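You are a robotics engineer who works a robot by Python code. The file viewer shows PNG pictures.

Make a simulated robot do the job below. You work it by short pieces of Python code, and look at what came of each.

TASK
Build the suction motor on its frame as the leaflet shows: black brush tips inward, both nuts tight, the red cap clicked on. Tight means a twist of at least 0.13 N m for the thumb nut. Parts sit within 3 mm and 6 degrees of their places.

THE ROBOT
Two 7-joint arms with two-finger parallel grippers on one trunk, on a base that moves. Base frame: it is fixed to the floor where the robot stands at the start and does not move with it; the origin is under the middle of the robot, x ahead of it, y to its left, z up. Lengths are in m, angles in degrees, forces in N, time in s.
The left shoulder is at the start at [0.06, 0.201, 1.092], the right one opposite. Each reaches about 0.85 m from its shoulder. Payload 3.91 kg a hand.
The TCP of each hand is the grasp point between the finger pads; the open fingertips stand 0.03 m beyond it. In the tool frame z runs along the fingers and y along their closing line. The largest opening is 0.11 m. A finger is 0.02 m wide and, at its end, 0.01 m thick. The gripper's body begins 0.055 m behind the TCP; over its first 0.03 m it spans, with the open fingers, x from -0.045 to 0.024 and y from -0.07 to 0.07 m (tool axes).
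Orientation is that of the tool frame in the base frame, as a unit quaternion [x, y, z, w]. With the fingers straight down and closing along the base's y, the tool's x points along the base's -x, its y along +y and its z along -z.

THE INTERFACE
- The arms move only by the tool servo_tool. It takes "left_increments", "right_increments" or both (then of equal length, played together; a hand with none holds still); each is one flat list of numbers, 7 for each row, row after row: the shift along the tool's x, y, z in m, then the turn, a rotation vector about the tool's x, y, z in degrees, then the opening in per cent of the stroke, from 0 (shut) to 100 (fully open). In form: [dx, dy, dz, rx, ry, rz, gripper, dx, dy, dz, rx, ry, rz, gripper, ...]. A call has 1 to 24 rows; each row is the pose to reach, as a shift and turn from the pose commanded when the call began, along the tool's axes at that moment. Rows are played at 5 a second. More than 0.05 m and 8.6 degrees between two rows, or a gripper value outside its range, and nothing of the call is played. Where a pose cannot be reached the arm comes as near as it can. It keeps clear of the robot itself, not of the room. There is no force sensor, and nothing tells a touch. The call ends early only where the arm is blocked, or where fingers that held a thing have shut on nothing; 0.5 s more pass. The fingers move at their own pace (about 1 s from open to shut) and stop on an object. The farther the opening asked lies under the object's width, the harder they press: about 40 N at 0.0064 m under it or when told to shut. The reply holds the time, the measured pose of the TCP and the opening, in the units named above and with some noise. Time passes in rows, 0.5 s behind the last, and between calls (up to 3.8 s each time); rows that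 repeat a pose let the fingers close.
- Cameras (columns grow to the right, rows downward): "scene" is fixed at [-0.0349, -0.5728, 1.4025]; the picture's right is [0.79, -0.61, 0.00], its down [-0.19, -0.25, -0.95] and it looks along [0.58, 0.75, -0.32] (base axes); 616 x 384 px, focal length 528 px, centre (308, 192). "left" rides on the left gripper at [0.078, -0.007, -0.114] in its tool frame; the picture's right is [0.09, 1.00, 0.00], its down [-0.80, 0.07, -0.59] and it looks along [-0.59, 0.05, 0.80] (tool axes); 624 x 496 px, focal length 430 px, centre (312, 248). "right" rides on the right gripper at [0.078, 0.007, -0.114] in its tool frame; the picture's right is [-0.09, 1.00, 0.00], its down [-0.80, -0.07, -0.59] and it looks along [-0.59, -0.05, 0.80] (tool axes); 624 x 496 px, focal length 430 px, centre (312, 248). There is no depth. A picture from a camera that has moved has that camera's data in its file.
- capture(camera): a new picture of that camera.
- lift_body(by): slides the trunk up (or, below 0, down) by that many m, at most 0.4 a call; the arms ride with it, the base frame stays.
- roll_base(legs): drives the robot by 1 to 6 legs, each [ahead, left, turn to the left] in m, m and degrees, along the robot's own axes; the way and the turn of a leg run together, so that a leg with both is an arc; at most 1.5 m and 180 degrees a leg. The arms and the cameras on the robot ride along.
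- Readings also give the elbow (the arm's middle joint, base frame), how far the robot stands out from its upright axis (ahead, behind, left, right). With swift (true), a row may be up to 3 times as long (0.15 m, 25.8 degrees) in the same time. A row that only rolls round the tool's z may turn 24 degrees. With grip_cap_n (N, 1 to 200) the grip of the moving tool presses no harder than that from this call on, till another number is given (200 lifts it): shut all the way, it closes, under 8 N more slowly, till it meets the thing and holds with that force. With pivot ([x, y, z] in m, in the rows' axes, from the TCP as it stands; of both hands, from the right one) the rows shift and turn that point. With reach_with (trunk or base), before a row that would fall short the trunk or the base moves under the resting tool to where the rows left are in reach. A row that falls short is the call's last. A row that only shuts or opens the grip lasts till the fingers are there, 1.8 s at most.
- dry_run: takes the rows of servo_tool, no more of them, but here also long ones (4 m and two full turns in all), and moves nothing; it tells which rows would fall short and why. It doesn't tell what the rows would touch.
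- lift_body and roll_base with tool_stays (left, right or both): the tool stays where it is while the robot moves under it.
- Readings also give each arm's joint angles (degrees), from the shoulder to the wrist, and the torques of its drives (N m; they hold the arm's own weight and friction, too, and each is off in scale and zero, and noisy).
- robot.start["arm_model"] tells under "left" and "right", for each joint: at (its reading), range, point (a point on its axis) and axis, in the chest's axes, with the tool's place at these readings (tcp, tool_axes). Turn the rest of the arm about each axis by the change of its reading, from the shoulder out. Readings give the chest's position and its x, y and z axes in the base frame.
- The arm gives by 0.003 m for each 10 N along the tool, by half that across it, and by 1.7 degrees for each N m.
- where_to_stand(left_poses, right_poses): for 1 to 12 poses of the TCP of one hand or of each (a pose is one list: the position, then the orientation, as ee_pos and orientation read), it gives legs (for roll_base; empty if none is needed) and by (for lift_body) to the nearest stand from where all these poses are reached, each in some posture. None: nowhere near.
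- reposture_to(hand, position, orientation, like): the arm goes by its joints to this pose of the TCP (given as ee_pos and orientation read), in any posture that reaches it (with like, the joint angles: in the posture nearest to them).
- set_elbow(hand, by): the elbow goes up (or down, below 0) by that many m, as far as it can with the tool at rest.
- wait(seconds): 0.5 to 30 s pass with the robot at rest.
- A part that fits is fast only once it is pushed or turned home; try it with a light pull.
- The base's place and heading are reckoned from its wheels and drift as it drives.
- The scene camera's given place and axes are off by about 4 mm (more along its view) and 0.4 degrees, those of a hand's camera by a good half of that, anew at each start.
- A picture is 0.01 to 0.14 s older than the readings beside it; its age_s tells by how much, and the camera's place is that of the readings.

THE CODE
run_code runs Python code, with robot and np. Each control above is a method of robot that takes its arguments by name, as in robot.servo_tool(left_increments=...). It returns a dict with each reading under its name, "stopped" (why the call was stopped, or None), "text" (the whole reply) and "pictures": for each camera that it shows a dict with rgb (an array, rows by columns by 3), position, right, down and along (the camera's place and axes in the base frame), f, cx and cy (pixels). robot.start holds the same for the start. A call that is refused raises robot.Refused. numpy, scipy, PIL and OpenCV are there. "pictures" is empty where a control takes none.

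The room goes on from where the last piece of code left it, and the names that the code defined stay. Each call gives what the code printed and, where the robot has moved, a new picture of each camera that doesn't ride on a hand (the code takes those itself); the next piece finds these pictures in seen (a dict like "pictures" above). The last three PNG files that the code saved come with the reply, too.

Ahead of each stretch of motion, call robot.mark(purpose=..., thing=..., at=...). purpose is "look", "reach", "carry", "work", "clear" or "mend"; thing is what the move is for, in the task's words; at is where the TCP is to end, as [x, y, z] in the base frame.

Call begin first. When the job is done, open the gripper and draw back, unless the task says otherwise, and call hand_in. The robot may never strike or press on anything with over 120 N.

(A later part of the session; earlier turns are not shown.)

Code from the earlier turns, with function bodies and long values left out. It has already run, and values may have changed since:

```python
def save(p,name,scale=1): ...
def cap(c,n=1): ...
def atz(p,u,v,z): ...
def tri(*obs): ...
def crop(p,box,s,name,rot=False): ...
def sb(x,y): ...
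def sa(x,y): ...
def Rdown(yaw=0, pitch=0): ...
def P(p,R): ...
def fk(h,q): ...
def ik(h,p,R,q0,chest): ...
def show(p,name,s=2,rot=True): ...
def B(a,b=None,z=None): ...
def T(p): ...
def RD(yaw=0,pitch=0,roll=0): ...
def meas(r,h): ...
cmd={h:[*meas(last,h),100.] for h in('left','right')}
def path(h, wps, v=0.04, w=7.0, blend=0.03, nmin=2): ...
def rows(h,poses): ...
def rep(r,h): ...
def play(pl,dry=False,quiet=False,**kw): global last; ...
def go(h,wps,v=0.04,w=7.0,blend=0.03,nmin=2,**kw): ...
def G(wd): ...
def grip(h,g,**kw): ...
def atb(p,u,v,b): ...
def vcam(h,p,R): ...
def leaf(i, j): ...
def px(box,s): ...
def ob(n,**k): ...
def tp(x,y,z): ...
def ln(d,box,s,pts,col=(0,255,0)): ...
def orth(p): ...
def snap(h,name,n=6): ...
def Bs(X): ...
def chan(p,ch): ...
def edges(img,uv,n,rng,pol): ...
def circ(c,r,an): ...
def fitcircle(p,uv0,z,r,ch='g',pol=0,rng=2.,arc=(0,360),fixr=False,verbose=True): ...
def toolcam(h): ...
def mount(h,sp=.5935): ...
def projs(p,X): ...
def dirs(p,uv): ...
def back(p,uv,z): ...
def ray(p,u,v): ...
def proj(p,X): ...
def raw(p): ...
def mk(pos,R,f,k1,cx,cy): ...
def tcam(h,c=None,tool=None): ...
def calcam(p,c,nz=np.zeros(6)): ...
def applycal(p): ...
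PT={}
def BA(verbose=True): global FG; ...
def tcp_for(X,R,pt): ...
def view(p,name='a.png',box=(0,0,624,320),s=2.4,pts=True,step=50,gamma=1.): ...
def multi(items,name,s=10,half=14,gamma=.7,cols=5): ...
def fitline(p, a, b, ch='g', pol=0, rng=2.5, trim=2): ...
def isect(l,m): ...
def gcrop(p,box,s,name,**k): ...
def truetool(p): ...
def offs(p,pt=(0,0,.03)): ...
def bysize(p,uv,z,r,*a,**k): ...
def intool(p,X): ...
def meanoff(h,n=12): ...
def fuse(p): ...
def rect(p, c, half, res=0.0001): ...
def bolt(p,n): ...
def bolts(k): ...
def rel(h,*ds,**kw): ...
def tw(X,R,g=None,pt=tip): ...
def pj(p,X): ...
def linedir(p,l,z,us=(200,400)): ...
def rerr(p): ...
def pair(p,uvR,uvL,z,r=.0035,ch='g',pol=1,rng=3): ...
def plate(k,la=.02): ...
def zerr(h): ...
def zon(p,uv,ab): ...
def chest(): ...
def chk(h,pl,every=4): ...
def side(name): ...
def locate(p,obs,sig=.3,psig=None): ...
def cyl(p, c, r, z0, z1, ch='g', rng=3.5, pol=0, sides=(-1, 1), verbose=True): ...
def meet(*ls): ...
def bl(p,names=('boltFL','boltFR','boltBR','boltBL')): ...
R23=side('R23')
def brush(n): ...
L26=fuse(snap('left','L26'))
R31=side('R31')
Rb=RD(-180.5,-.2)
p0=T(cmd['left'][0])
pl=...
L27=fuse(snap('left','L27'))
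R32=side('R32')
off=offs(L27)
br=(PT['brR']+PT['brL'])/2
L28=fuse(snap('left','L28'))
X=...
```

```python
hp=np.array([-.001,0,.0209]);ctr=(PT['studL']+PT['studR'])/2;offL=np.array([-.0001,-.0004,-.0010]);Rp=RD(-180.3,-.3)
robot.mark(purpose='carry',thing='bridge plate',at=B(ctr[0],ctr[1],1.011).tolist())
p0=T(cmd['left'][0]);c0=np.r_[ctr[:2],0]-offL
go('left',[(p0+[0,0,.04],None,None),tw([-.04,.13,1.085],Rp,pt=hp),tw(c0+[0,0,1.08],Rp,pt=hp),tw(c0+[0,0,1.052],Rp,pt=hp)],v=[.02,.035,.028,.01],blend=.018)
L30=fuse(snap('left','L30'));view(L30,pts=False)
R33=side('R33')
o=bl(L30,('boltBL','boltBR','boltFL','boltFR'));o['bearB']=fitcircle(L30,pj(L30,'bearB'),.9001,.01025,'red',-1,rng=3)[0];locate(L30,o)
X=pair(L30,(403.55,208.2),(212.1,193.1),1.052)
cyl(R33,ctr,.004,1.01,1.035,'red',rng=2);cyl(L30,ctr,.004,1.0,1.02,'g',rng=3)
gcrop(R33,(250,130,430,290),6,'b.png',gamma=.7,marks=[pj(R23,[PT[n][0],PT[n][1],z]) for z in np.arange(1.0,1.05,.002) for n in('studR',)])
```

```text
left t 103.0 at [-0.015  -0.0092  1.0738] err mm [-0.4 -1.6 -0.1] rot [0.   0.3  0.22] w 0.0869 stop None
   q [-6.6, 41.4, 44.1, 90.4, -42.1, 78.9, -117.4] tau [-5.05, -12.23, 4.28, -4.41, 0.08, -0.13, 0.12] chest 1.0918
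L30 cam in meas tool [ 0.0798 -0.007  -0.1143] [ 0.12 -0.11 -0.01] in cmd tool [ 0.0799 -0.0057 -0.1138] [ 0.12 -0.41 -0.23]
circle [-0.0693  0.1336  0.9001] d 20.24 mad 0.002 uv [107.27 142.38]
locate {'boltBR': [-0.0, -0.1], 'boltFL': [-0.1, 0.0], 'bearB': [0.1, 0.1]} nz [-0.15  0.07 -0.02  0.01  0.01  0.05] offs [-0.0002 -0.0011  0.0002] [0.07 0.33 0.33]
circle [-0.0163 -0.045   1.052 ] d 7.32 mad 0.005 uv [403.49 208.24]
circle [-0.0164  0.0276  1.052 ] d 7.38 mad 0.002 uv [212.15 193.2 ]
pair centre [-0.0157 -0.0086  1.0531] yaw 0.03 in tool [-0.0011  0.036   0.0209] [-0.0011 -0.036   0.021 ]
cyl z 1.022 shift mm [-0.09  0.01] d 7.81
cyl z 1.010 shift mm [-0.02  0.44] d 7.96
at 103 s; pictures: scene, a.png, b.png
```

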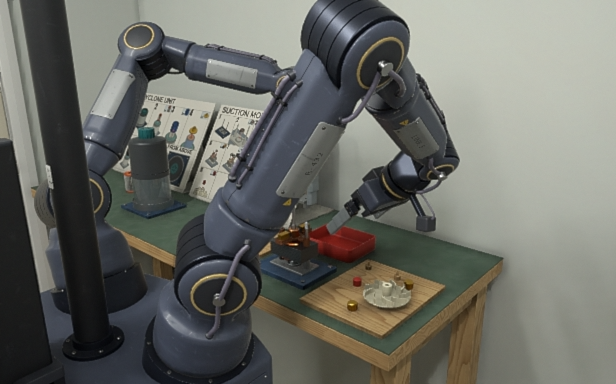

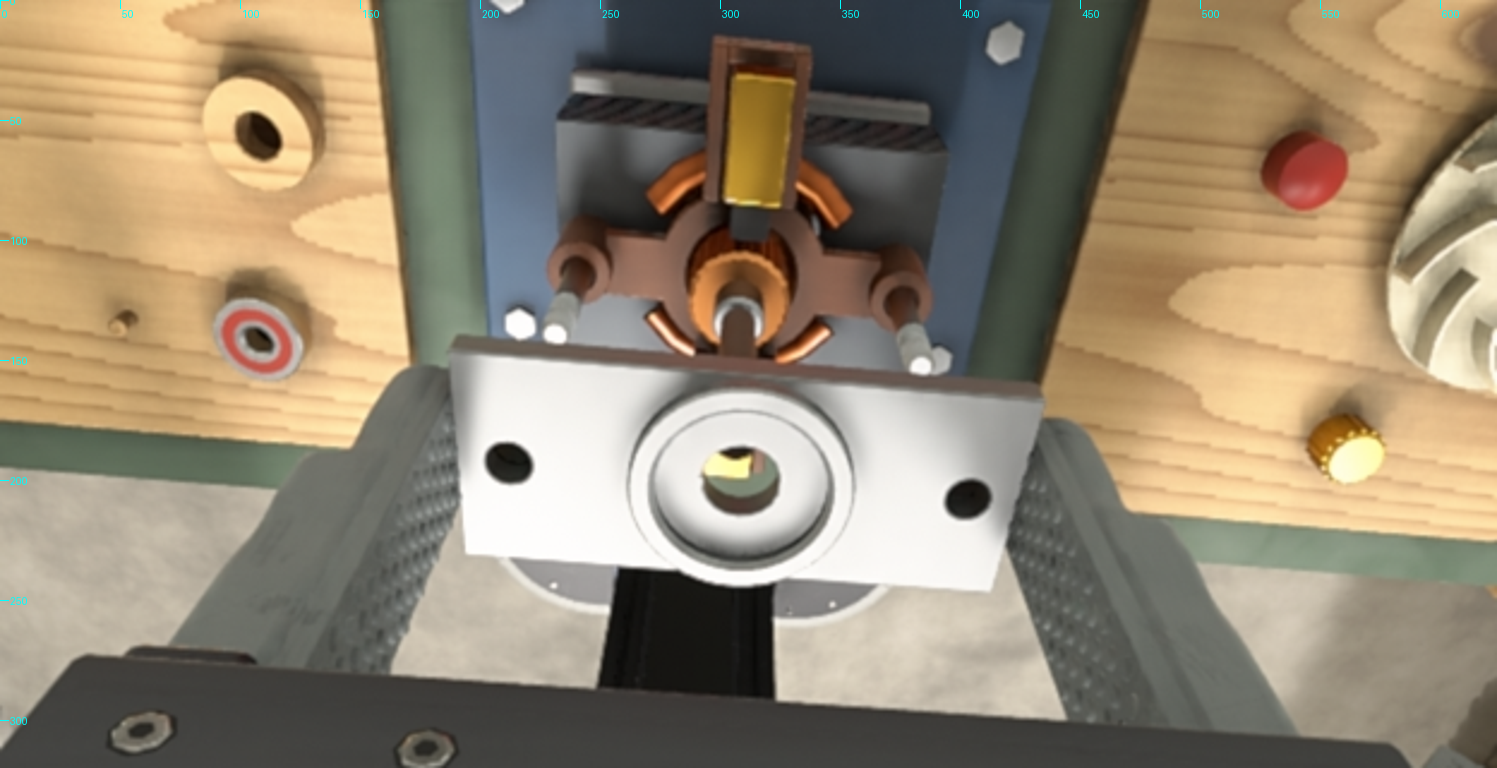

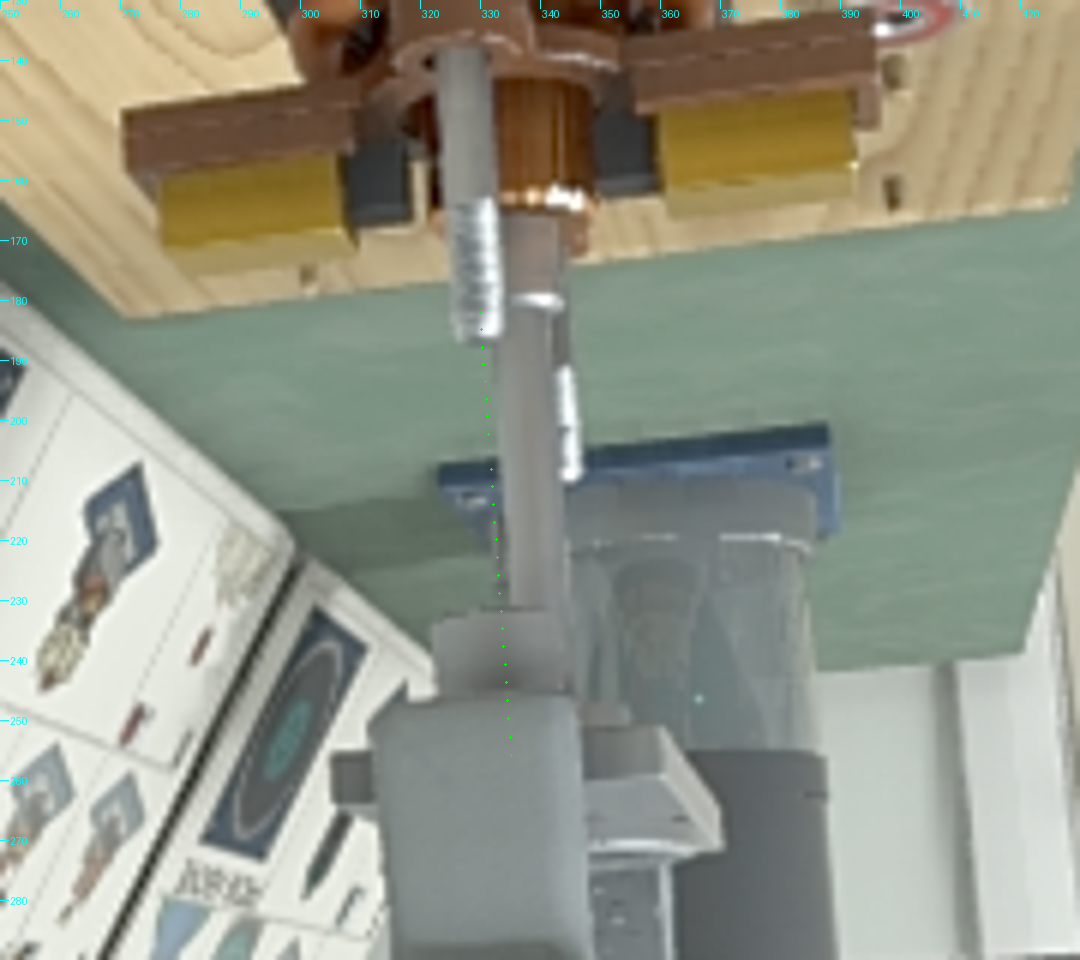

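```python
rel('left',[0,.0007,-.004],[0,.0007,-.026],v=[.003,.007])
L31=fuse(snap('left','L31'));view(L31,pts=False)
R34=side('R34')
o=bl(L31,('boltBL','boltBR'));o['bearB']=fitcircle(L31,pj(L31,'bearB'),.9001,.01025,'red',-1,rng=3)[0];locate(L31,o)
X=pair(L31,(403.55,208.2),(212.1,193.1),1.027)
gcrop(R34,(280,140,400,260),8,'b.png',gamma=.7,marks=[pj(R23,[PT[n][0]+da,PT[n][1],z]) for z in np.arange(1.0,1.03,.002) for n in('studR',) for da in(-.007,0,.007)])
```

```text
left t 104.6 at [-0.014  -0.0096  1.0468] err mm [ 0.6 -2.7 -1.1] rot [0.   0.3  0.22] w 0.0869 stop None
   q [-6.1, 43.0, 42.8, 92.8, -43.8, 75.2, -116.3] tau [-5.34, -12.06, 4.34, -4.18, 0.07, -0.08, 0.13] chest 1.0918
L31 cam in meas tool [ 0.0783 -0.0076 -0.115 ] [ 0.13 -0.11  0.02] in cmd tool [ 0.0795 -0.0051 -0.1135] [ 0.13 -0.41 -0.2 ]
circle [-0.07    0.1335  0.9001] d 20.29 mad 0.001 uv [ 92.99 159.37]
locate {'boltBR': [-0.1, -0.1], 'bearB': [0.1, 0.1]} nz [ 0.52  0.3  -0.16  0.01  0.    0.06] offs [ 0.0007 -0.0014 -0.0004] [0.08 0.32 0.32]
circle [-0.0146 -0.0441  1.027 ] d 7.24 mad 0.005 uv [403.5  208.25]
circle [-0.0146  0.0276  1.027 ] d 7.30 mad 0.001 uv [212.16 193.21]
pair centre [-0.0149 -0.0083  1.0265] yaw 0.03 in tool [-0.0011  0.036   0.0209] [-0.0011 -0.036   0.021 ]
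at 105 s; pictures: scene, a.png, b.png
```

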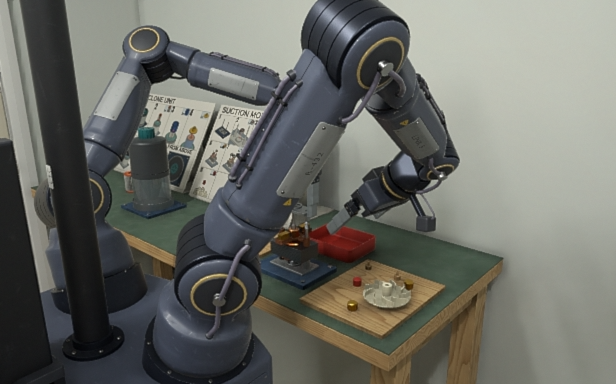

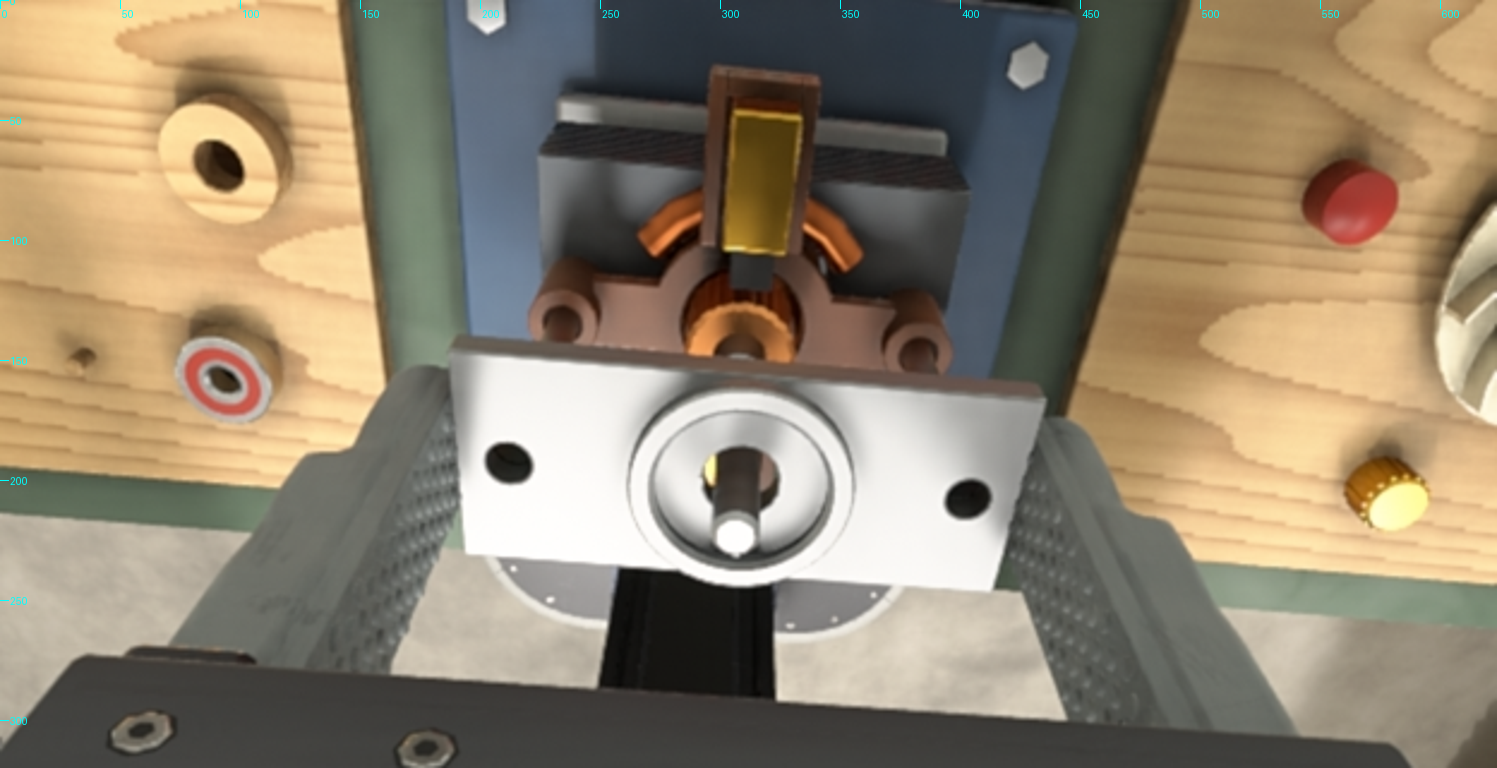

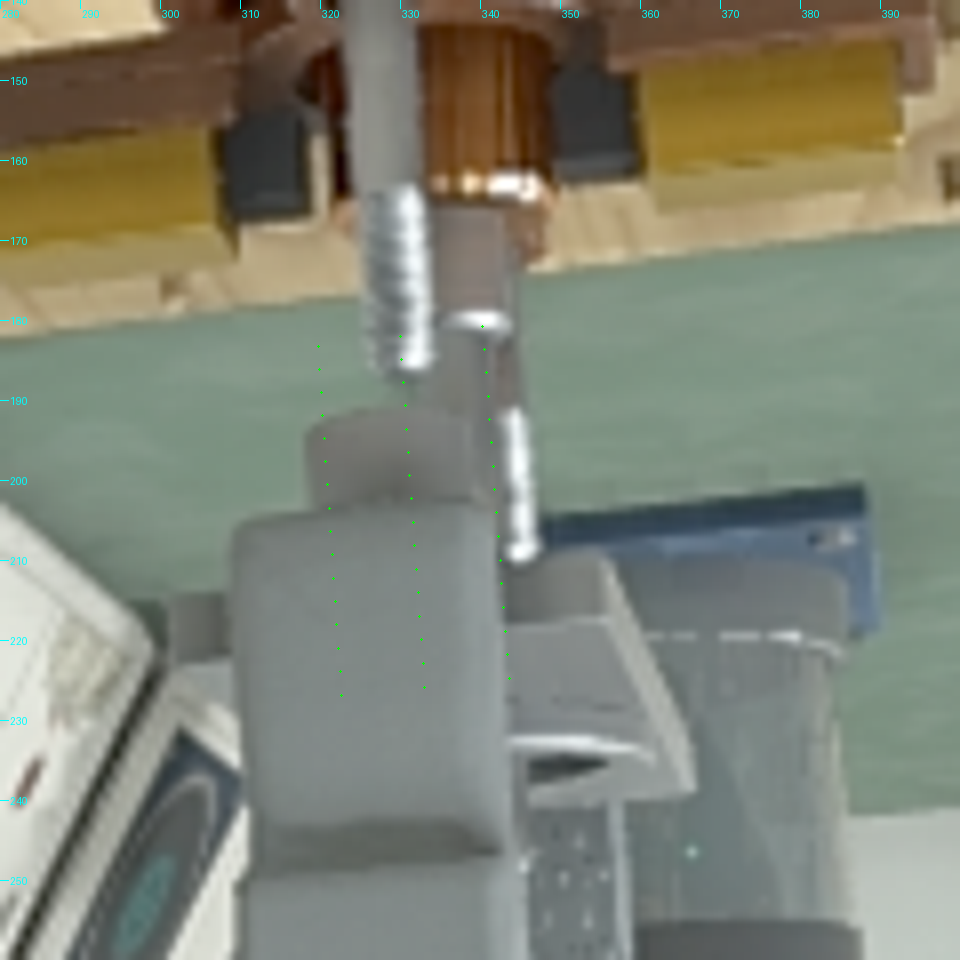

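```python
rel('left',[-.0009,.0004,-.0015],[-.0009,.0004,-.015],v=[.001,.0035])
L32=fuse(snap('left','L32'));view(L32,pts=False)
R35=side('R35')
o=bl(L32,('boltBL','boltBR'));o['bearB']=fitcircle(L32,pj(L32,'bearB'),.9001,.01025,'red',-1,rng=3)[0];locate(L32,o)
X=pair(L32,(403.55,208.2),(212.1,193.1),1.012)
gcrop(R35,(280,130,400,250),8,'b.png',gamma=.7)
```

```text
left t 106.3 at [-0.0151 -0.0074  1.0329] err mm [ 0.4 -1.  -0. ] rot [-0.01  0.19  0.22] w 0.0869 stop None
   q [-5.7, 43.8, 42.0, 94.4, -44.8, 73.1, -115.6] tau [-4.34, -11.76, 4.44, -4.53, 0.03, 0.02, 0.05] chest 1.0918
L32 cam in meas tool [ 0.0789 -0.0067 -0.1145] [ 0.04 -0.06  0.08] in cmd tool [ 0.0796 -0.006  -0.1143] [ 0.03 -0.24 -0.14]
circle [-0.0685  0.1331  0.9001] d 20.19 mad 0.005 uv [ 84.65 166.67]
locate {'boltBR': [-0.1, -0.1], 'bearB': [0.0, 0.2]} nz [-0.56  0.11  0.42  0.02  0.02  0.08] offs [-0.0003 -0.0008  0.0006] [0.02 0.19 0.3 ]
circle [-0.0171 -0.0434  1.012 ] d 7.27 mad 0.002 uv [403.49 208.25]
circle [-0.017   0.0288  1.012 ] d 7.33 mad 0.000 uv [212.14 193.21]
pair centre [-0.0168 -0.0073  1.0125] yaw -0.02 in tool [-0.0011  0.036   0.021 ] [-0.0011 -0.036   0.021 ]
at 106 s; pictures: scene, a.png, b.png
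```

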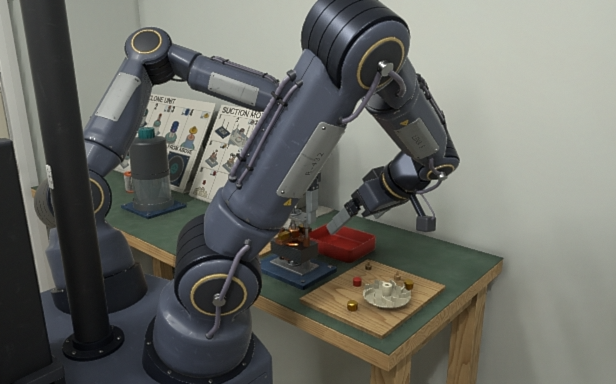

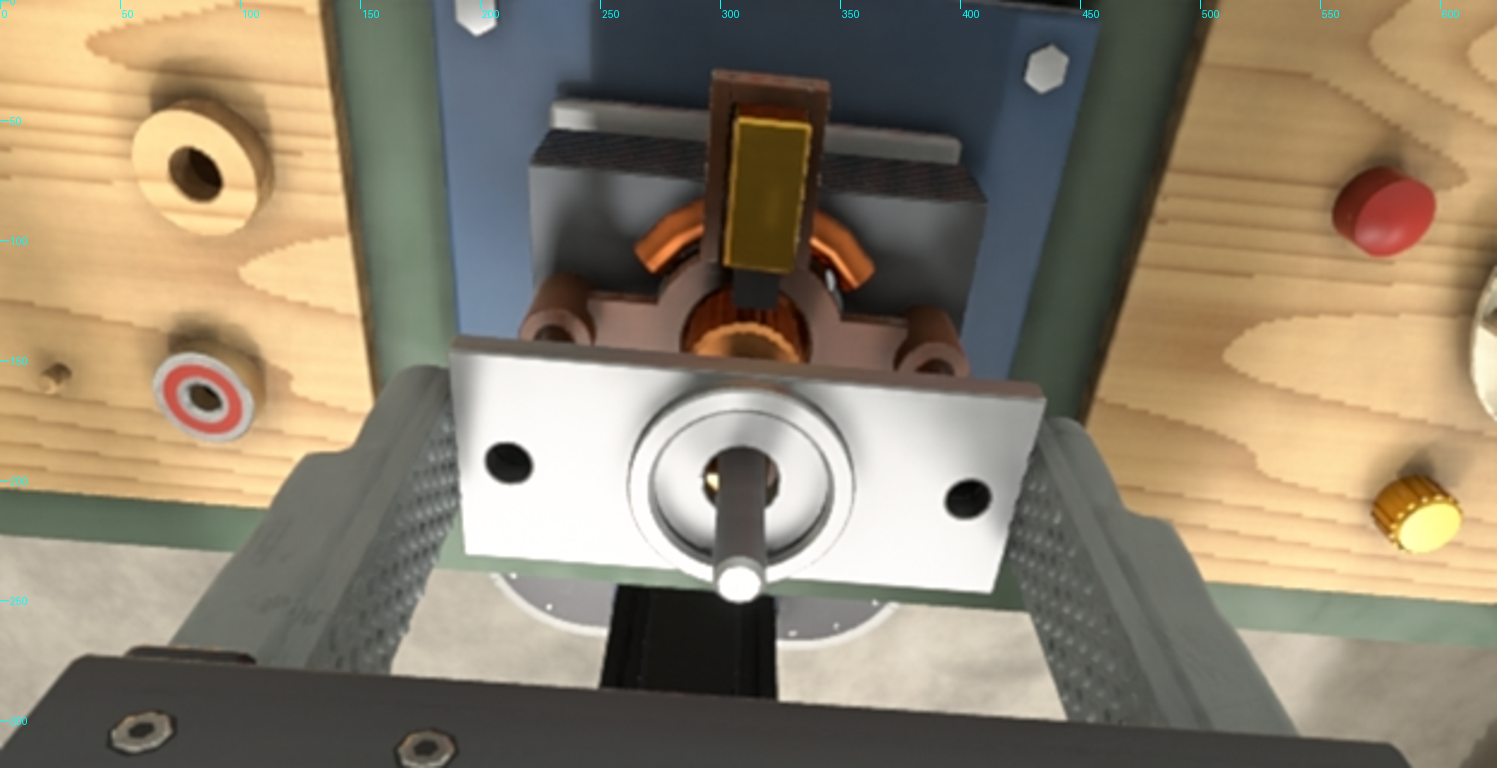

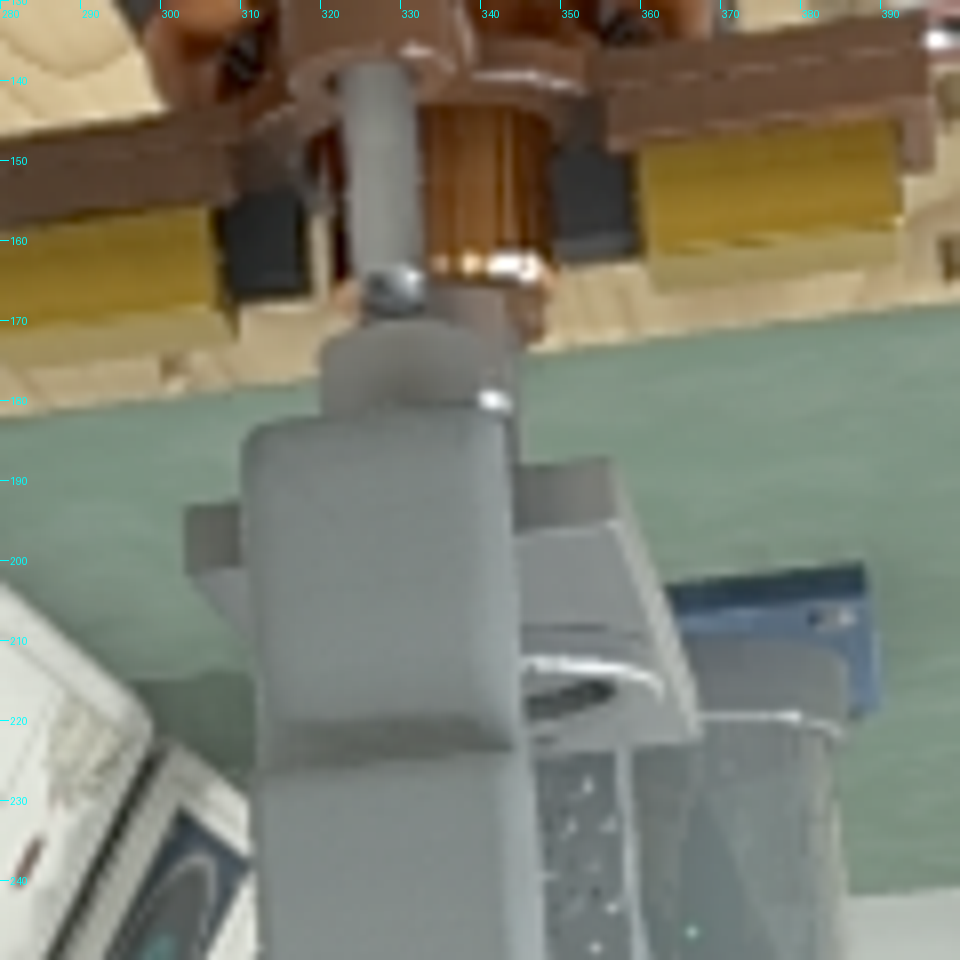

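```python
rel('left',[.0004,-.0002,-.006],[.0004,-.0002,-.022],v=.004)
L33=fuse(snap('left','L33'));view(L33,pts=False)
R36=side('R36')
o=bl(L33,('boltBL','boltBR'));o['bearB']=fitcircle(L33,pj(L33,'bearB'),.9001,.01025,'red',-1,rng=3)[0];locate(L33,o)
a,R=truetool(L33);print(T(a+R.apply(hp)))
gcrop(R36,(260,100,410,250),7,'b.png',gamma=.7)
```

```text
left t 107.9 at [-0.0143 -0.0084  1.0121] err mm [ 0.8 -1.8  1.2] rot [0.01 0.41 0.11] w 0.0869 stop None
   q [-4.7, 46.1, 41.9, 95.8, -47.2, 70.9, -114.1] tau [-4.21, -12.39, 4.08, -4.05, -0.17, -0.07, 0.11] chest 1.0916
L33 cam in meas tool [ 0.079  -0.0077 -0.1141] [ 0.02 -0.13 -0.02] in cmd tool [ 0.0806 -0.0061 -0.1147] [ 0.03 -0.55 -0.12]
circle [-0.069   0.133   0.9001] d 20.23 mad 0.004 uv [ 69.39 183.27]
locate {'boltBL': [-0.1, 0.1], 'boltBR': [0.0, -0.2], 'bearB': [0.1, 0.1]} nz [-0.06  0.36  0.45  0.01  0.    0.12] offs [ 0.0004 -0.0009  0.0011] [0.02 0.46 0.28]
[-0.0155 -0.0075  0.9911]
at 108 s; pictures: scene, a.png, b.png
```

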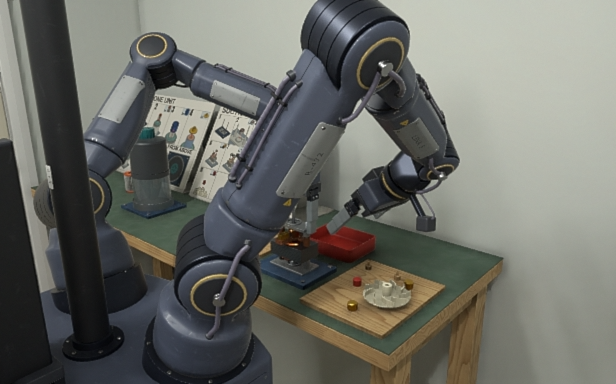

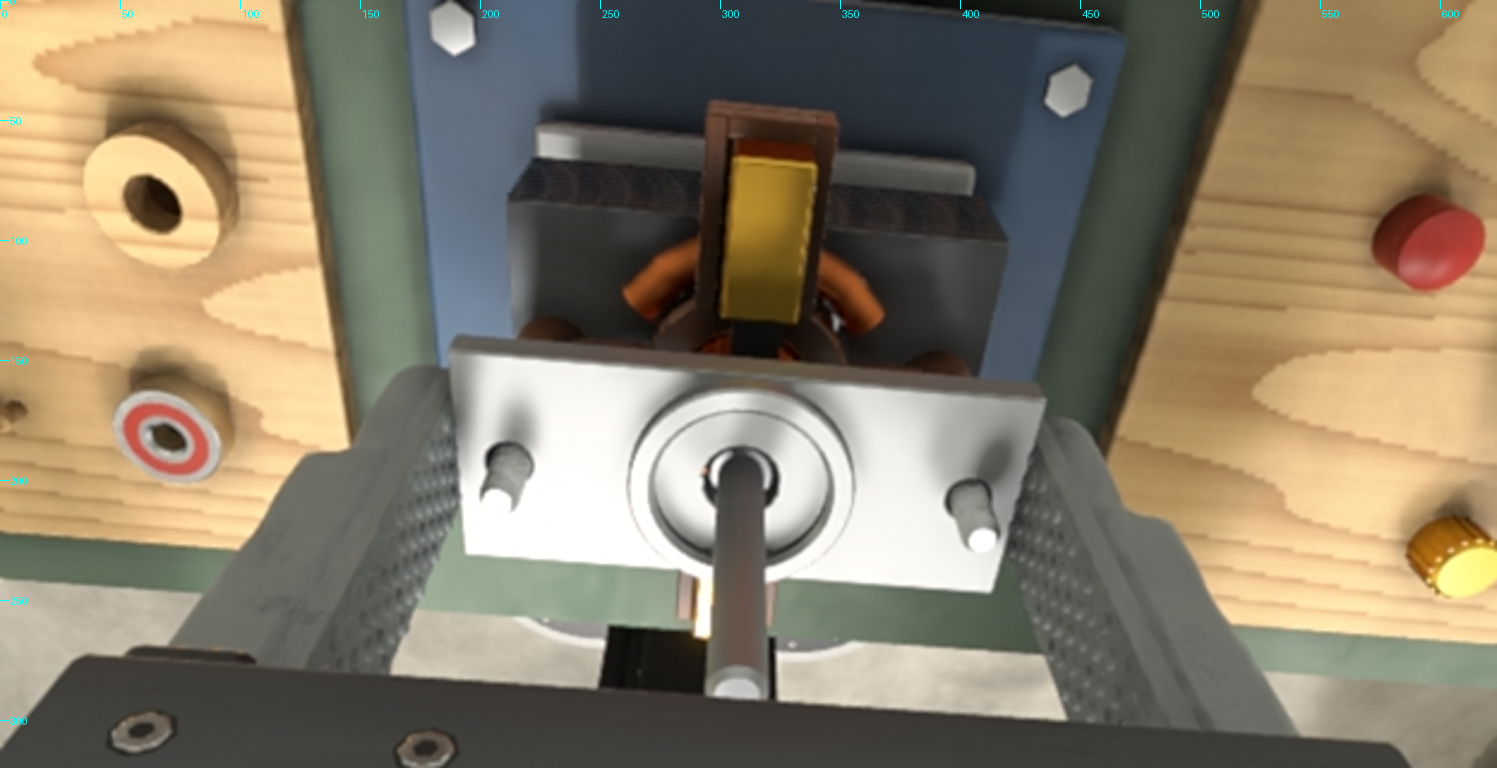

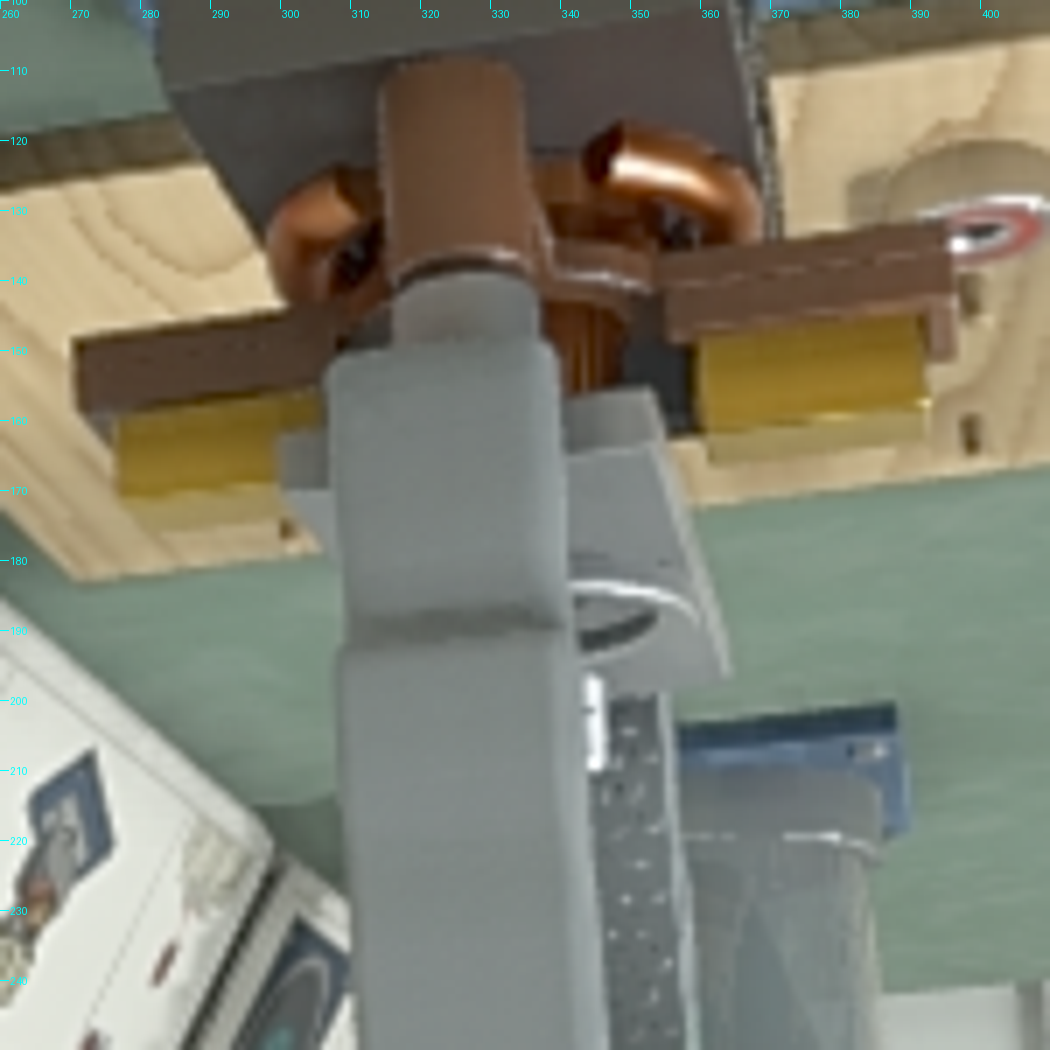

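```python
pl=path('left',[(T(cmd['left'][0])+[0,0,-.0018],None,None)],nmin=1)[-1:]
play({'left':pl+[(pl[0][0],pl[0][1],G(.1))]})
L34=fuse(snap('left','L34'))
R37=side('R37');gcrop(R37,(260,100,410,250),7,'b.png',gamma=.7)
p0=T(cmd['left'][0])
plL=path('left',[(p0+[0,0,.08],None,None),([.01,.09,1.10],RD(-160,15),None),([.045,.185,1.045],RD(-112,50),100)],v=[.022,.035,.035],w=6)
chk('left',plL,5)
vc=tcam('left',tool=plL[-1][:2]);print(T(vc['position']),[pj(vc,[PT[n][0],PT[n][1],z]).round() for z in(.95,1.0,1.05) for n in('studL','studR')])
offR=np.array([.0011,.0006,.0002]);Rn=RD(140)
plR=path('right',[tw(PT['nut1']-offR+[0,0,.07],Rn,G(.036)),tw(PT['nut1']-offR+[0,0,.02],Rn,G(.036))],v=[.03,.015],w=4.5)
chk('right',plR,5);print(len(plL),len(plR))
```

```text
left t 108.8 at [-0.0142 -0.0055  1.0096] err mm [0.9 1.2 0.5] rot [0.01 0.41 0.11] w 0.0997 stop None
   q [-4.6, 46.1, 41.8, 96.1, -47.4, 70.6, -114.1] tau [-5.45, -11.85, 4.2, -3.71, 0.07, 0.02, 0.13] chest 1.0916
L34 cam in meas tool [ 0.0776 -0.0065 -0.1147] [ 0.09 -0.14 -0.13] in cmd tool [ 0.0793 -0.0078 -0.1146] [ 0.1  -0.55 -0.23]
0 [-0.0151 -0.0067  1.0199] [  -5.   45.   42.   95.  -47.   72. -115.] 0.0 [-0.14  0.26  1.32]
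5 [-0.0047  0.0336  1.0936] [  -0.   39.   45.   87.  -36.   85. -119.] 0.0 [-0.17  0.29  1.34]
10 [0.0186 0.1133 1.0865] [  15.   39.   43.   80.  -22.   89. -116.] 0.0 [-0.17  0.34  1.32]
15 [0.0362 0.1612 1.0588] [  28.   43.   41.   78.   -7.   86. -111.] 0.0 [-0.18  0.39  1.29]
18 [0.045 0.185 1.045] [  35.   45.   40.   77.   -0.   84. -108.] 0.0 [-0.18  0.41  1.27]
[0.0931 0.3195 1.0602] [array([310., 126.]), array([336., 154.]), array([306., 192.]), array([333., 209.]), array([301., 261.]), array([329., 265.])]
0 [-0.0314 -0.1906  1.0583] [  37.   16.   28.  110.   20.   57. -107.] 0.0 [-0.31 -0.37  1.38]
5 [-0.0459 -0.1964  1.0413] [  32.   16.   28.  110.    4.   58. -109.] 0.0 [-0.3  -0.36  1.38]
10 [-0.0611 -0.2025  1.0234] [  26.   15.   28.  113.  -12.   57. -111.] 0.0 [-0.3  -0.35  1.38]
15 [-0.0758 -0.2085  0.9952] [  19.   16.   27.  120.  -31.   53. -109.] 0.0 [-0.29 -0.34  1.39]
20 [-0.0779 -0.2093  0.9536] [  17.   22.   24.  124.  -41.   46. -103.] 0.0 [-0.26 -0.35  1.37]
19 21
at 109 s; pictures: scene, b.png
```

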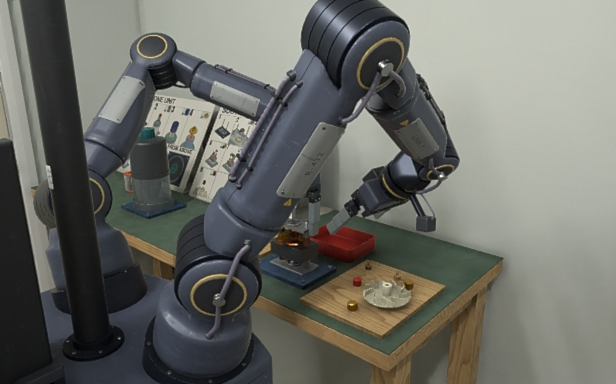

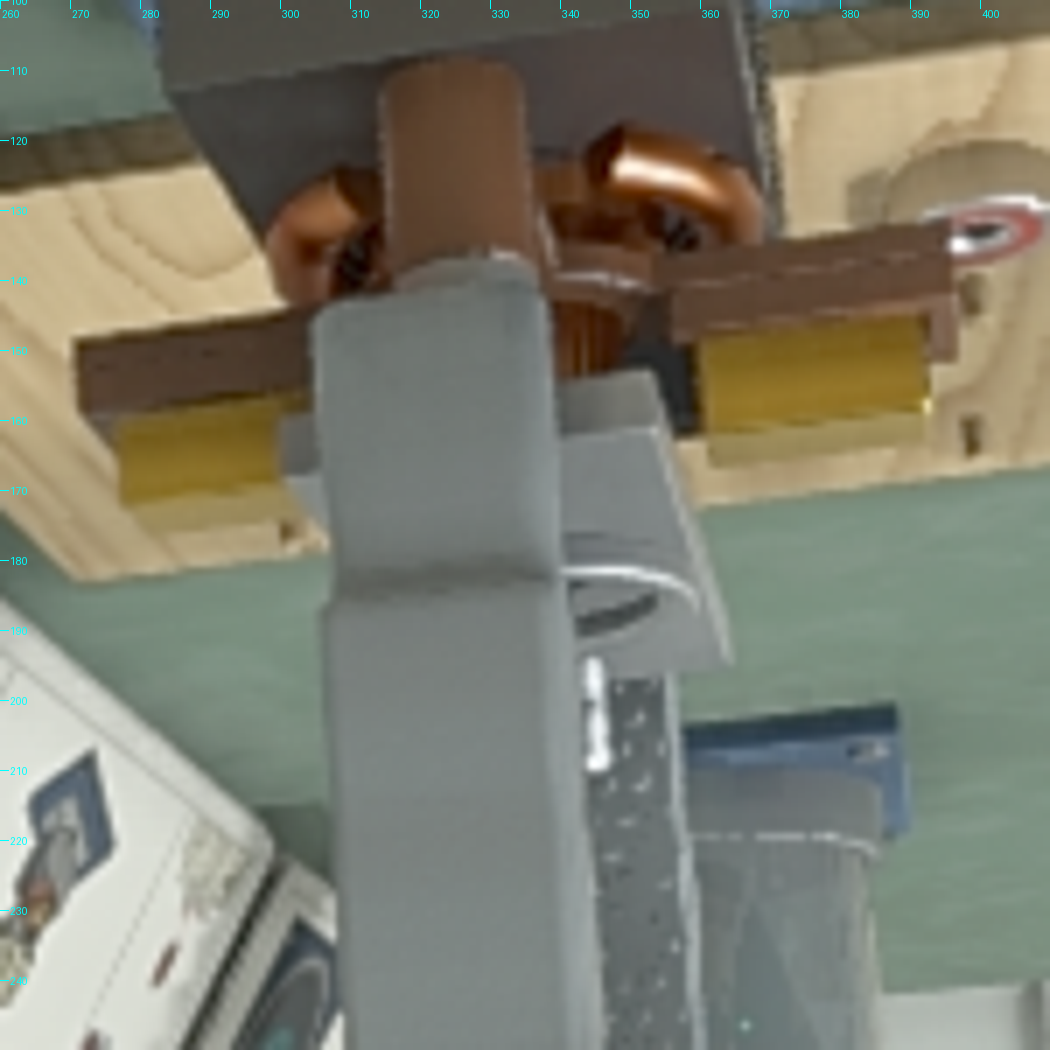

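```python
robot.mark(purpose='reach',thing='first thumb nut',at=B(PT['nut1']+[0,0,.021]).tolist())
play({'left':plL,'right':plR})
L35=fuse(snap('left','L35'));R38=fuse(snap('right','R38'));view(R38);view(L35,'b.png',pts=False)
gcrop(L35,(220,30,430,280),5,'c.png',marks=[pj(L35,n) for n in('studL','studR','boltFL','boltBL','boltBR','boltFR','plBL','plFL','bearB')])
```

```text
left t 114.1 at [0.0432 0.1834 1.0441] err mm [-1.8 -1.6 -0.9] rot [ 0.09  0.29 -0.16] w 0.1101 stop None
   q [33.8, 44.0, 38.9, 78.3, 0.8, 83.2, -108.3] tau [-5.8, -13.83, 4.73, -3.53, 0.95, 0.28, 0.15] chest 1.0924
right t 114.1 at [-0.0775 -0.2085  0.9549] err mm [0.4 0.9 1.3] rot [ 0.11 -0.31 -0.17] w 0.0357 stop None
   q [16.8, 21.4, 23.1, 123.9, -41.1, 45.9, -103.2] tau [-3.16, -12.69, 3.61, -3.71, 0.01, 0.05, -0.01] chest 1.0924
L35 cam in meas tool [ 0.0768 -0.0051 -0.1154] [-0.09 -0.13  0.02] in cmd tool [ 0.0762 -0.0057 -0.1132] [ 0.22 -0.16 -0.11]
R38 cam in meas tool [ 0.0787  0.0048 -0.1119] [-0.09 -0.02  0.07] in cmd tool [ 0.0782  0.0047 -0.1134] [0.19 0.15 0.24]
at 114 s; pictures: scene, a.png, b.png, c.png
```

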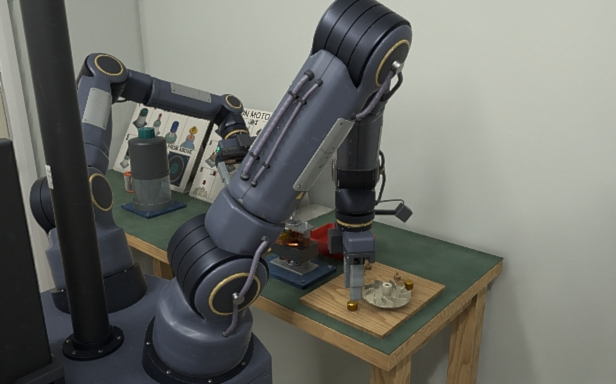

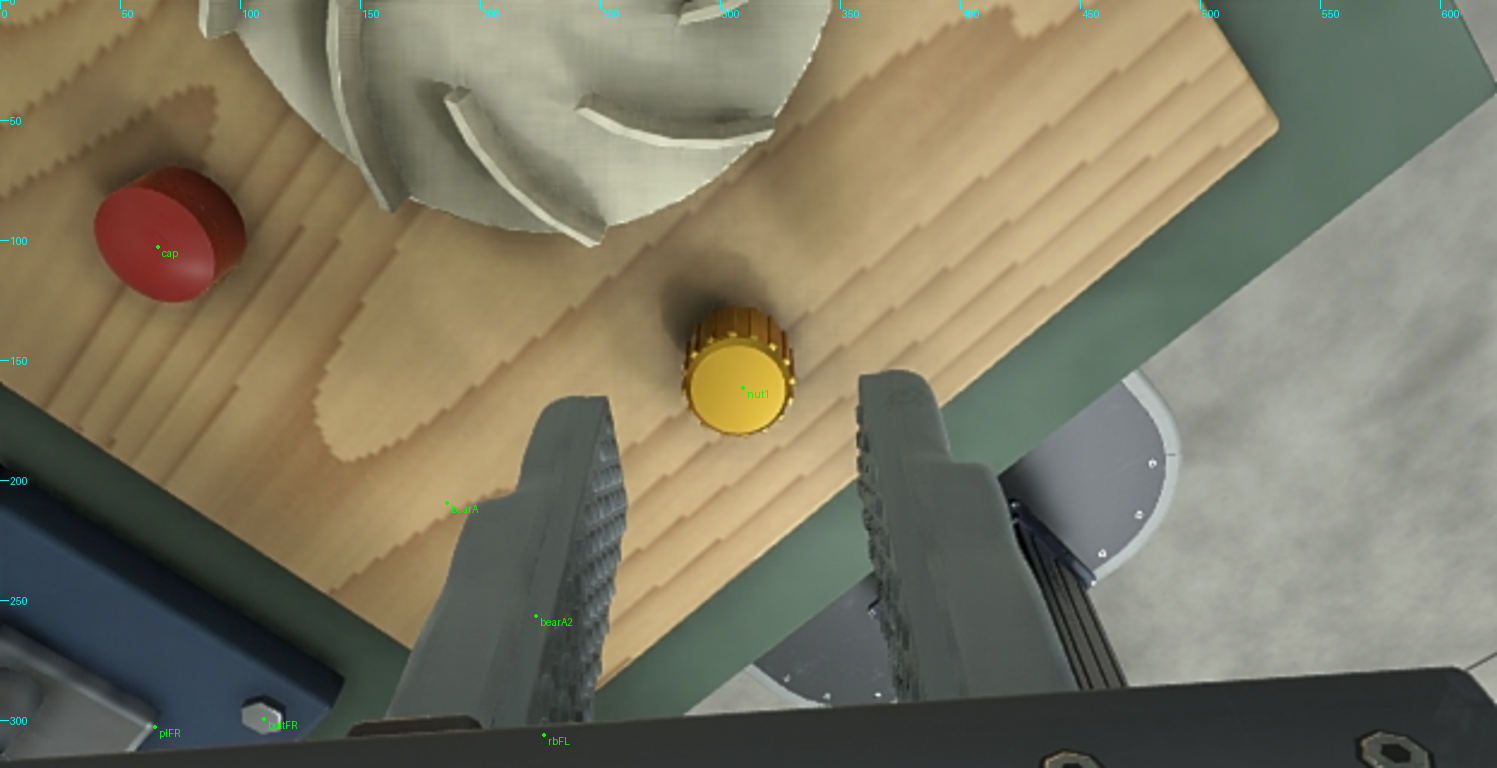

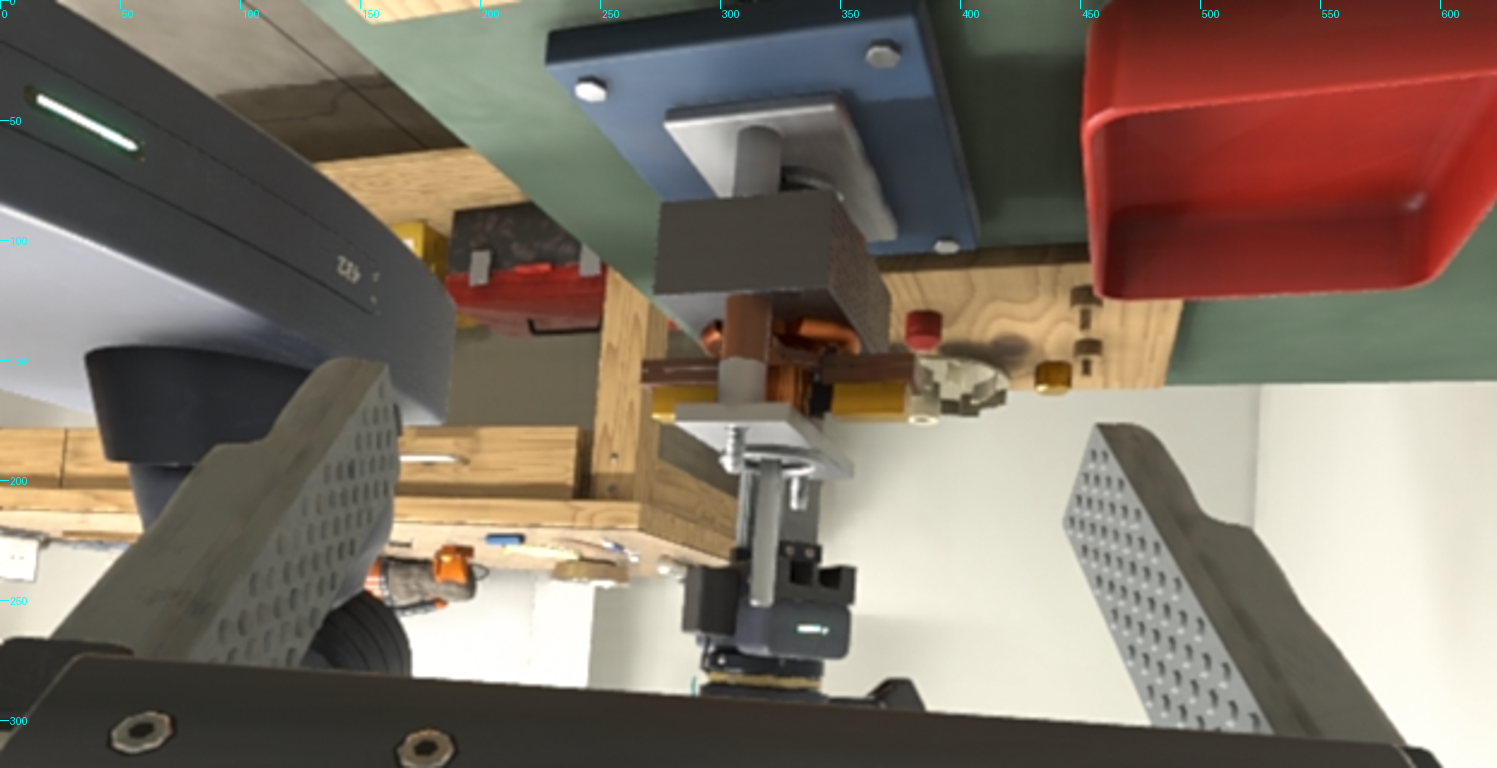

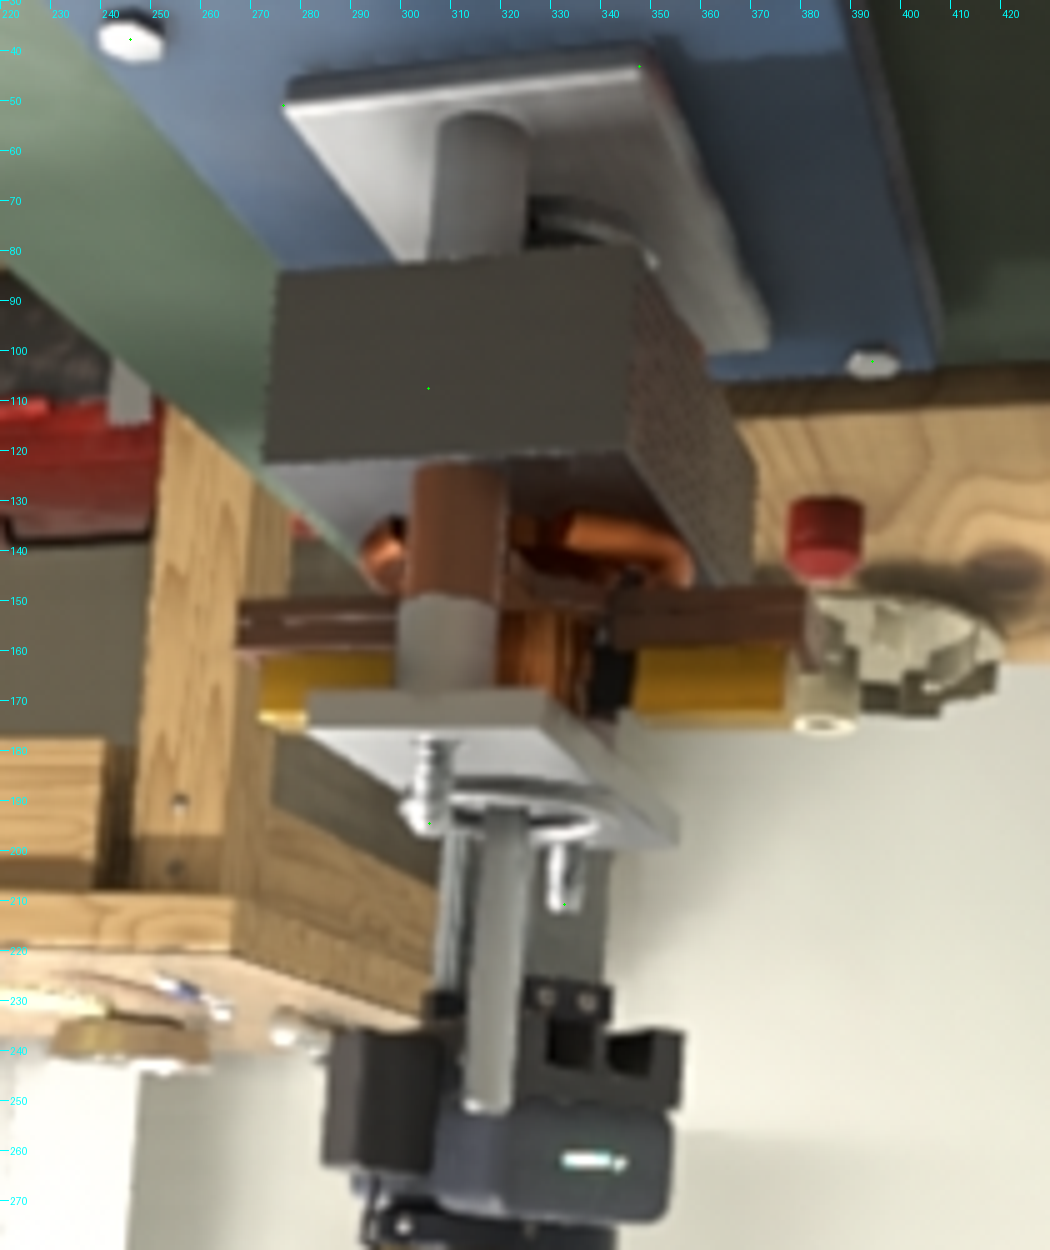

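```python
C35=px((220,30),5)
ob('nut1',R38=fitcircle(R38,(307.5,162.3),.9038,.0082,'yel',-1,rng=1.5)[0]);ob('cap',R38=(64.7,102.2));ob('boltFR',R38=(108.3,299));ob('plFR',R38=(63.5,302.6))
ob('boltFL',L35=C35(131,42));ob('boltBL',L35=(367.8,23.2));ob('boltBR',L35=C35(873,365));ob('plFL',L35=C35(281,108));ob('studL',L35=C35(429,830));ob('studR',L35=C35(565,910));ob('fan',L35=C35(823,725));ob('nut2',L35=(438.2,162))
BA(['nut1','nut2','cap','fan','studL','studR','bearB'])
off=offs(R38);print(off,rerr(R38))
print('plate top',zon(L35,C35(432,738),PT['studL']),'shaft top',zon(L35,C35(487,1112),ctr),'cap bottom',zon(L35,C35(826,503),PT['cap']))
gcrop(R38,(270,115,345,195),9,'a.png',marks=R38['marks'])
go('right',[tw(PT['nut1']-off+[0,0,-.009],Rn,G(.032))],v=.011)
R39=fuse(snap('right','R39'));uv,c,r=fitcircle(R39,pj(R39,'nut1'),PT['nut1'][2],.0082,'yel',-1,rng=3);print(intool(R39,c))
gcrop(R39,(250,130,365,240),7,'b.png',marks=R39['marks'])
```

```text
circle [-0.0767 -0.2077  0.9038] d 16.34 mad 0.043 uv [307.4  163.03]
left [ 2.197  0.958 -5.15   0.074 -0.048 -0.08   0.004  0.001] +- [0.3  0.13 0.61 0.04 0.06 0.05 0.23 0.  ]
right [-3.021  1.026  2.095 -0.094  0.037 -0.045 -0.11   0.001] +- [0.26 0.14 0.57 0.04 0.05 0.05 0.19 0.  ]
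scene [-0.888  5.527 -0.462  0.218  0.144 -0.17   0.052 -0.023] +- [4.69 5.71 4.46 0.12 0.18 0.14 0.66 0.03]
fg [ 0.97  0.18  0.32 -0.46 -0.08 -0.81 -0.15] {'prior': 0.62, 'L1': 0.48, 'L10': 0.5, 'L16': 0.22, 'L17': 0.79, 'L25': 0.74, 'L27': 0.46, 'L3': 0.68, 'L35': 0.88, 'L4': 0.47, 'L6': 0.69, 'R1': 0.64, 'R10': 0.4, 'R11': 0.42, 'R13': 0.6, 'R17': 0.84, 'R2': 0.41, 'R3': 0.28, 'R38': 0.67, 'R4': 0.18, 'R5': 0.19, 'R6': 0.63, 'R7': 0.55, 'R9': 0.27, 'S0': 0.6, 'f0': 0.31, 'f1': 0.71, 'f2': 0.35, 'f3': 0.43, 'f4': 0.75, 'sright': 0.19, 'sleft': 0.24, 'cons': 0.25}
  outliers L17 [('peg', [0.5, 0.8])]
  outliers R1 [('seat', [-0.2, 1.1])]
studR [-0.0156 -0.0438  1.0023] [0.2 0.2 0.5]
studL [-0.0154  0.0281  1.0023] [0.2 0.2 0.5]
nut1 [-0.0769 -0.2085  0.904 ] [0.3 0.4 0.6]
nut2 [ 0.0613 -0.2456  0.904 ] [0.4 0.4 0.6]
cap [ 0.0051 -0.1605  0.9023] [0.3 0.4 0.7]
fan [-0.0065 -0.2374  0.9216] [0.4 0.4 0.7]
bearB [-0.0695  0.1337  0.9   ] [0.3 0.3 0.5]
[0.001  0.0003 0.0004] [ 0.0985 -0.2334 -0.2015]
plate top [-0.016   0.0284  0.989 ] shaft top [-0.0155 -0.008   1.041 ] cap bottom [ 0.0047 -0.1604  0.8892]
right t 115.3 at [-0.0772 -0.2093  0.9244] err mm [ 0.7 -0.6 -0.2] rot [ 0.05 -0.15 -0.17] w 0.0331 stop None
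   q [15.8, 26.1, 19.9, 124.9, -46.8, 41.2, -98.8] tau [-3.9, -13.06, 3.43, -3.34, 0.0, 0.05, -0.02] chest 1.0924
R39 cam in meas tool [ 0.0784  0.0038 -0.112 ] [-0.06  0.02  0.  ] in cmd tool [ 0.0792  0.0044 -0.1119] [0.08 0.1  0.18]
circle [-0.0762 -0.2079  0.904 ] d 16.32 mad 0.038 uv [306.42 198.87]
[-0.0002 -0.0005  0.0199]
at 115 s; pictures: scene, a.png, b.png
```

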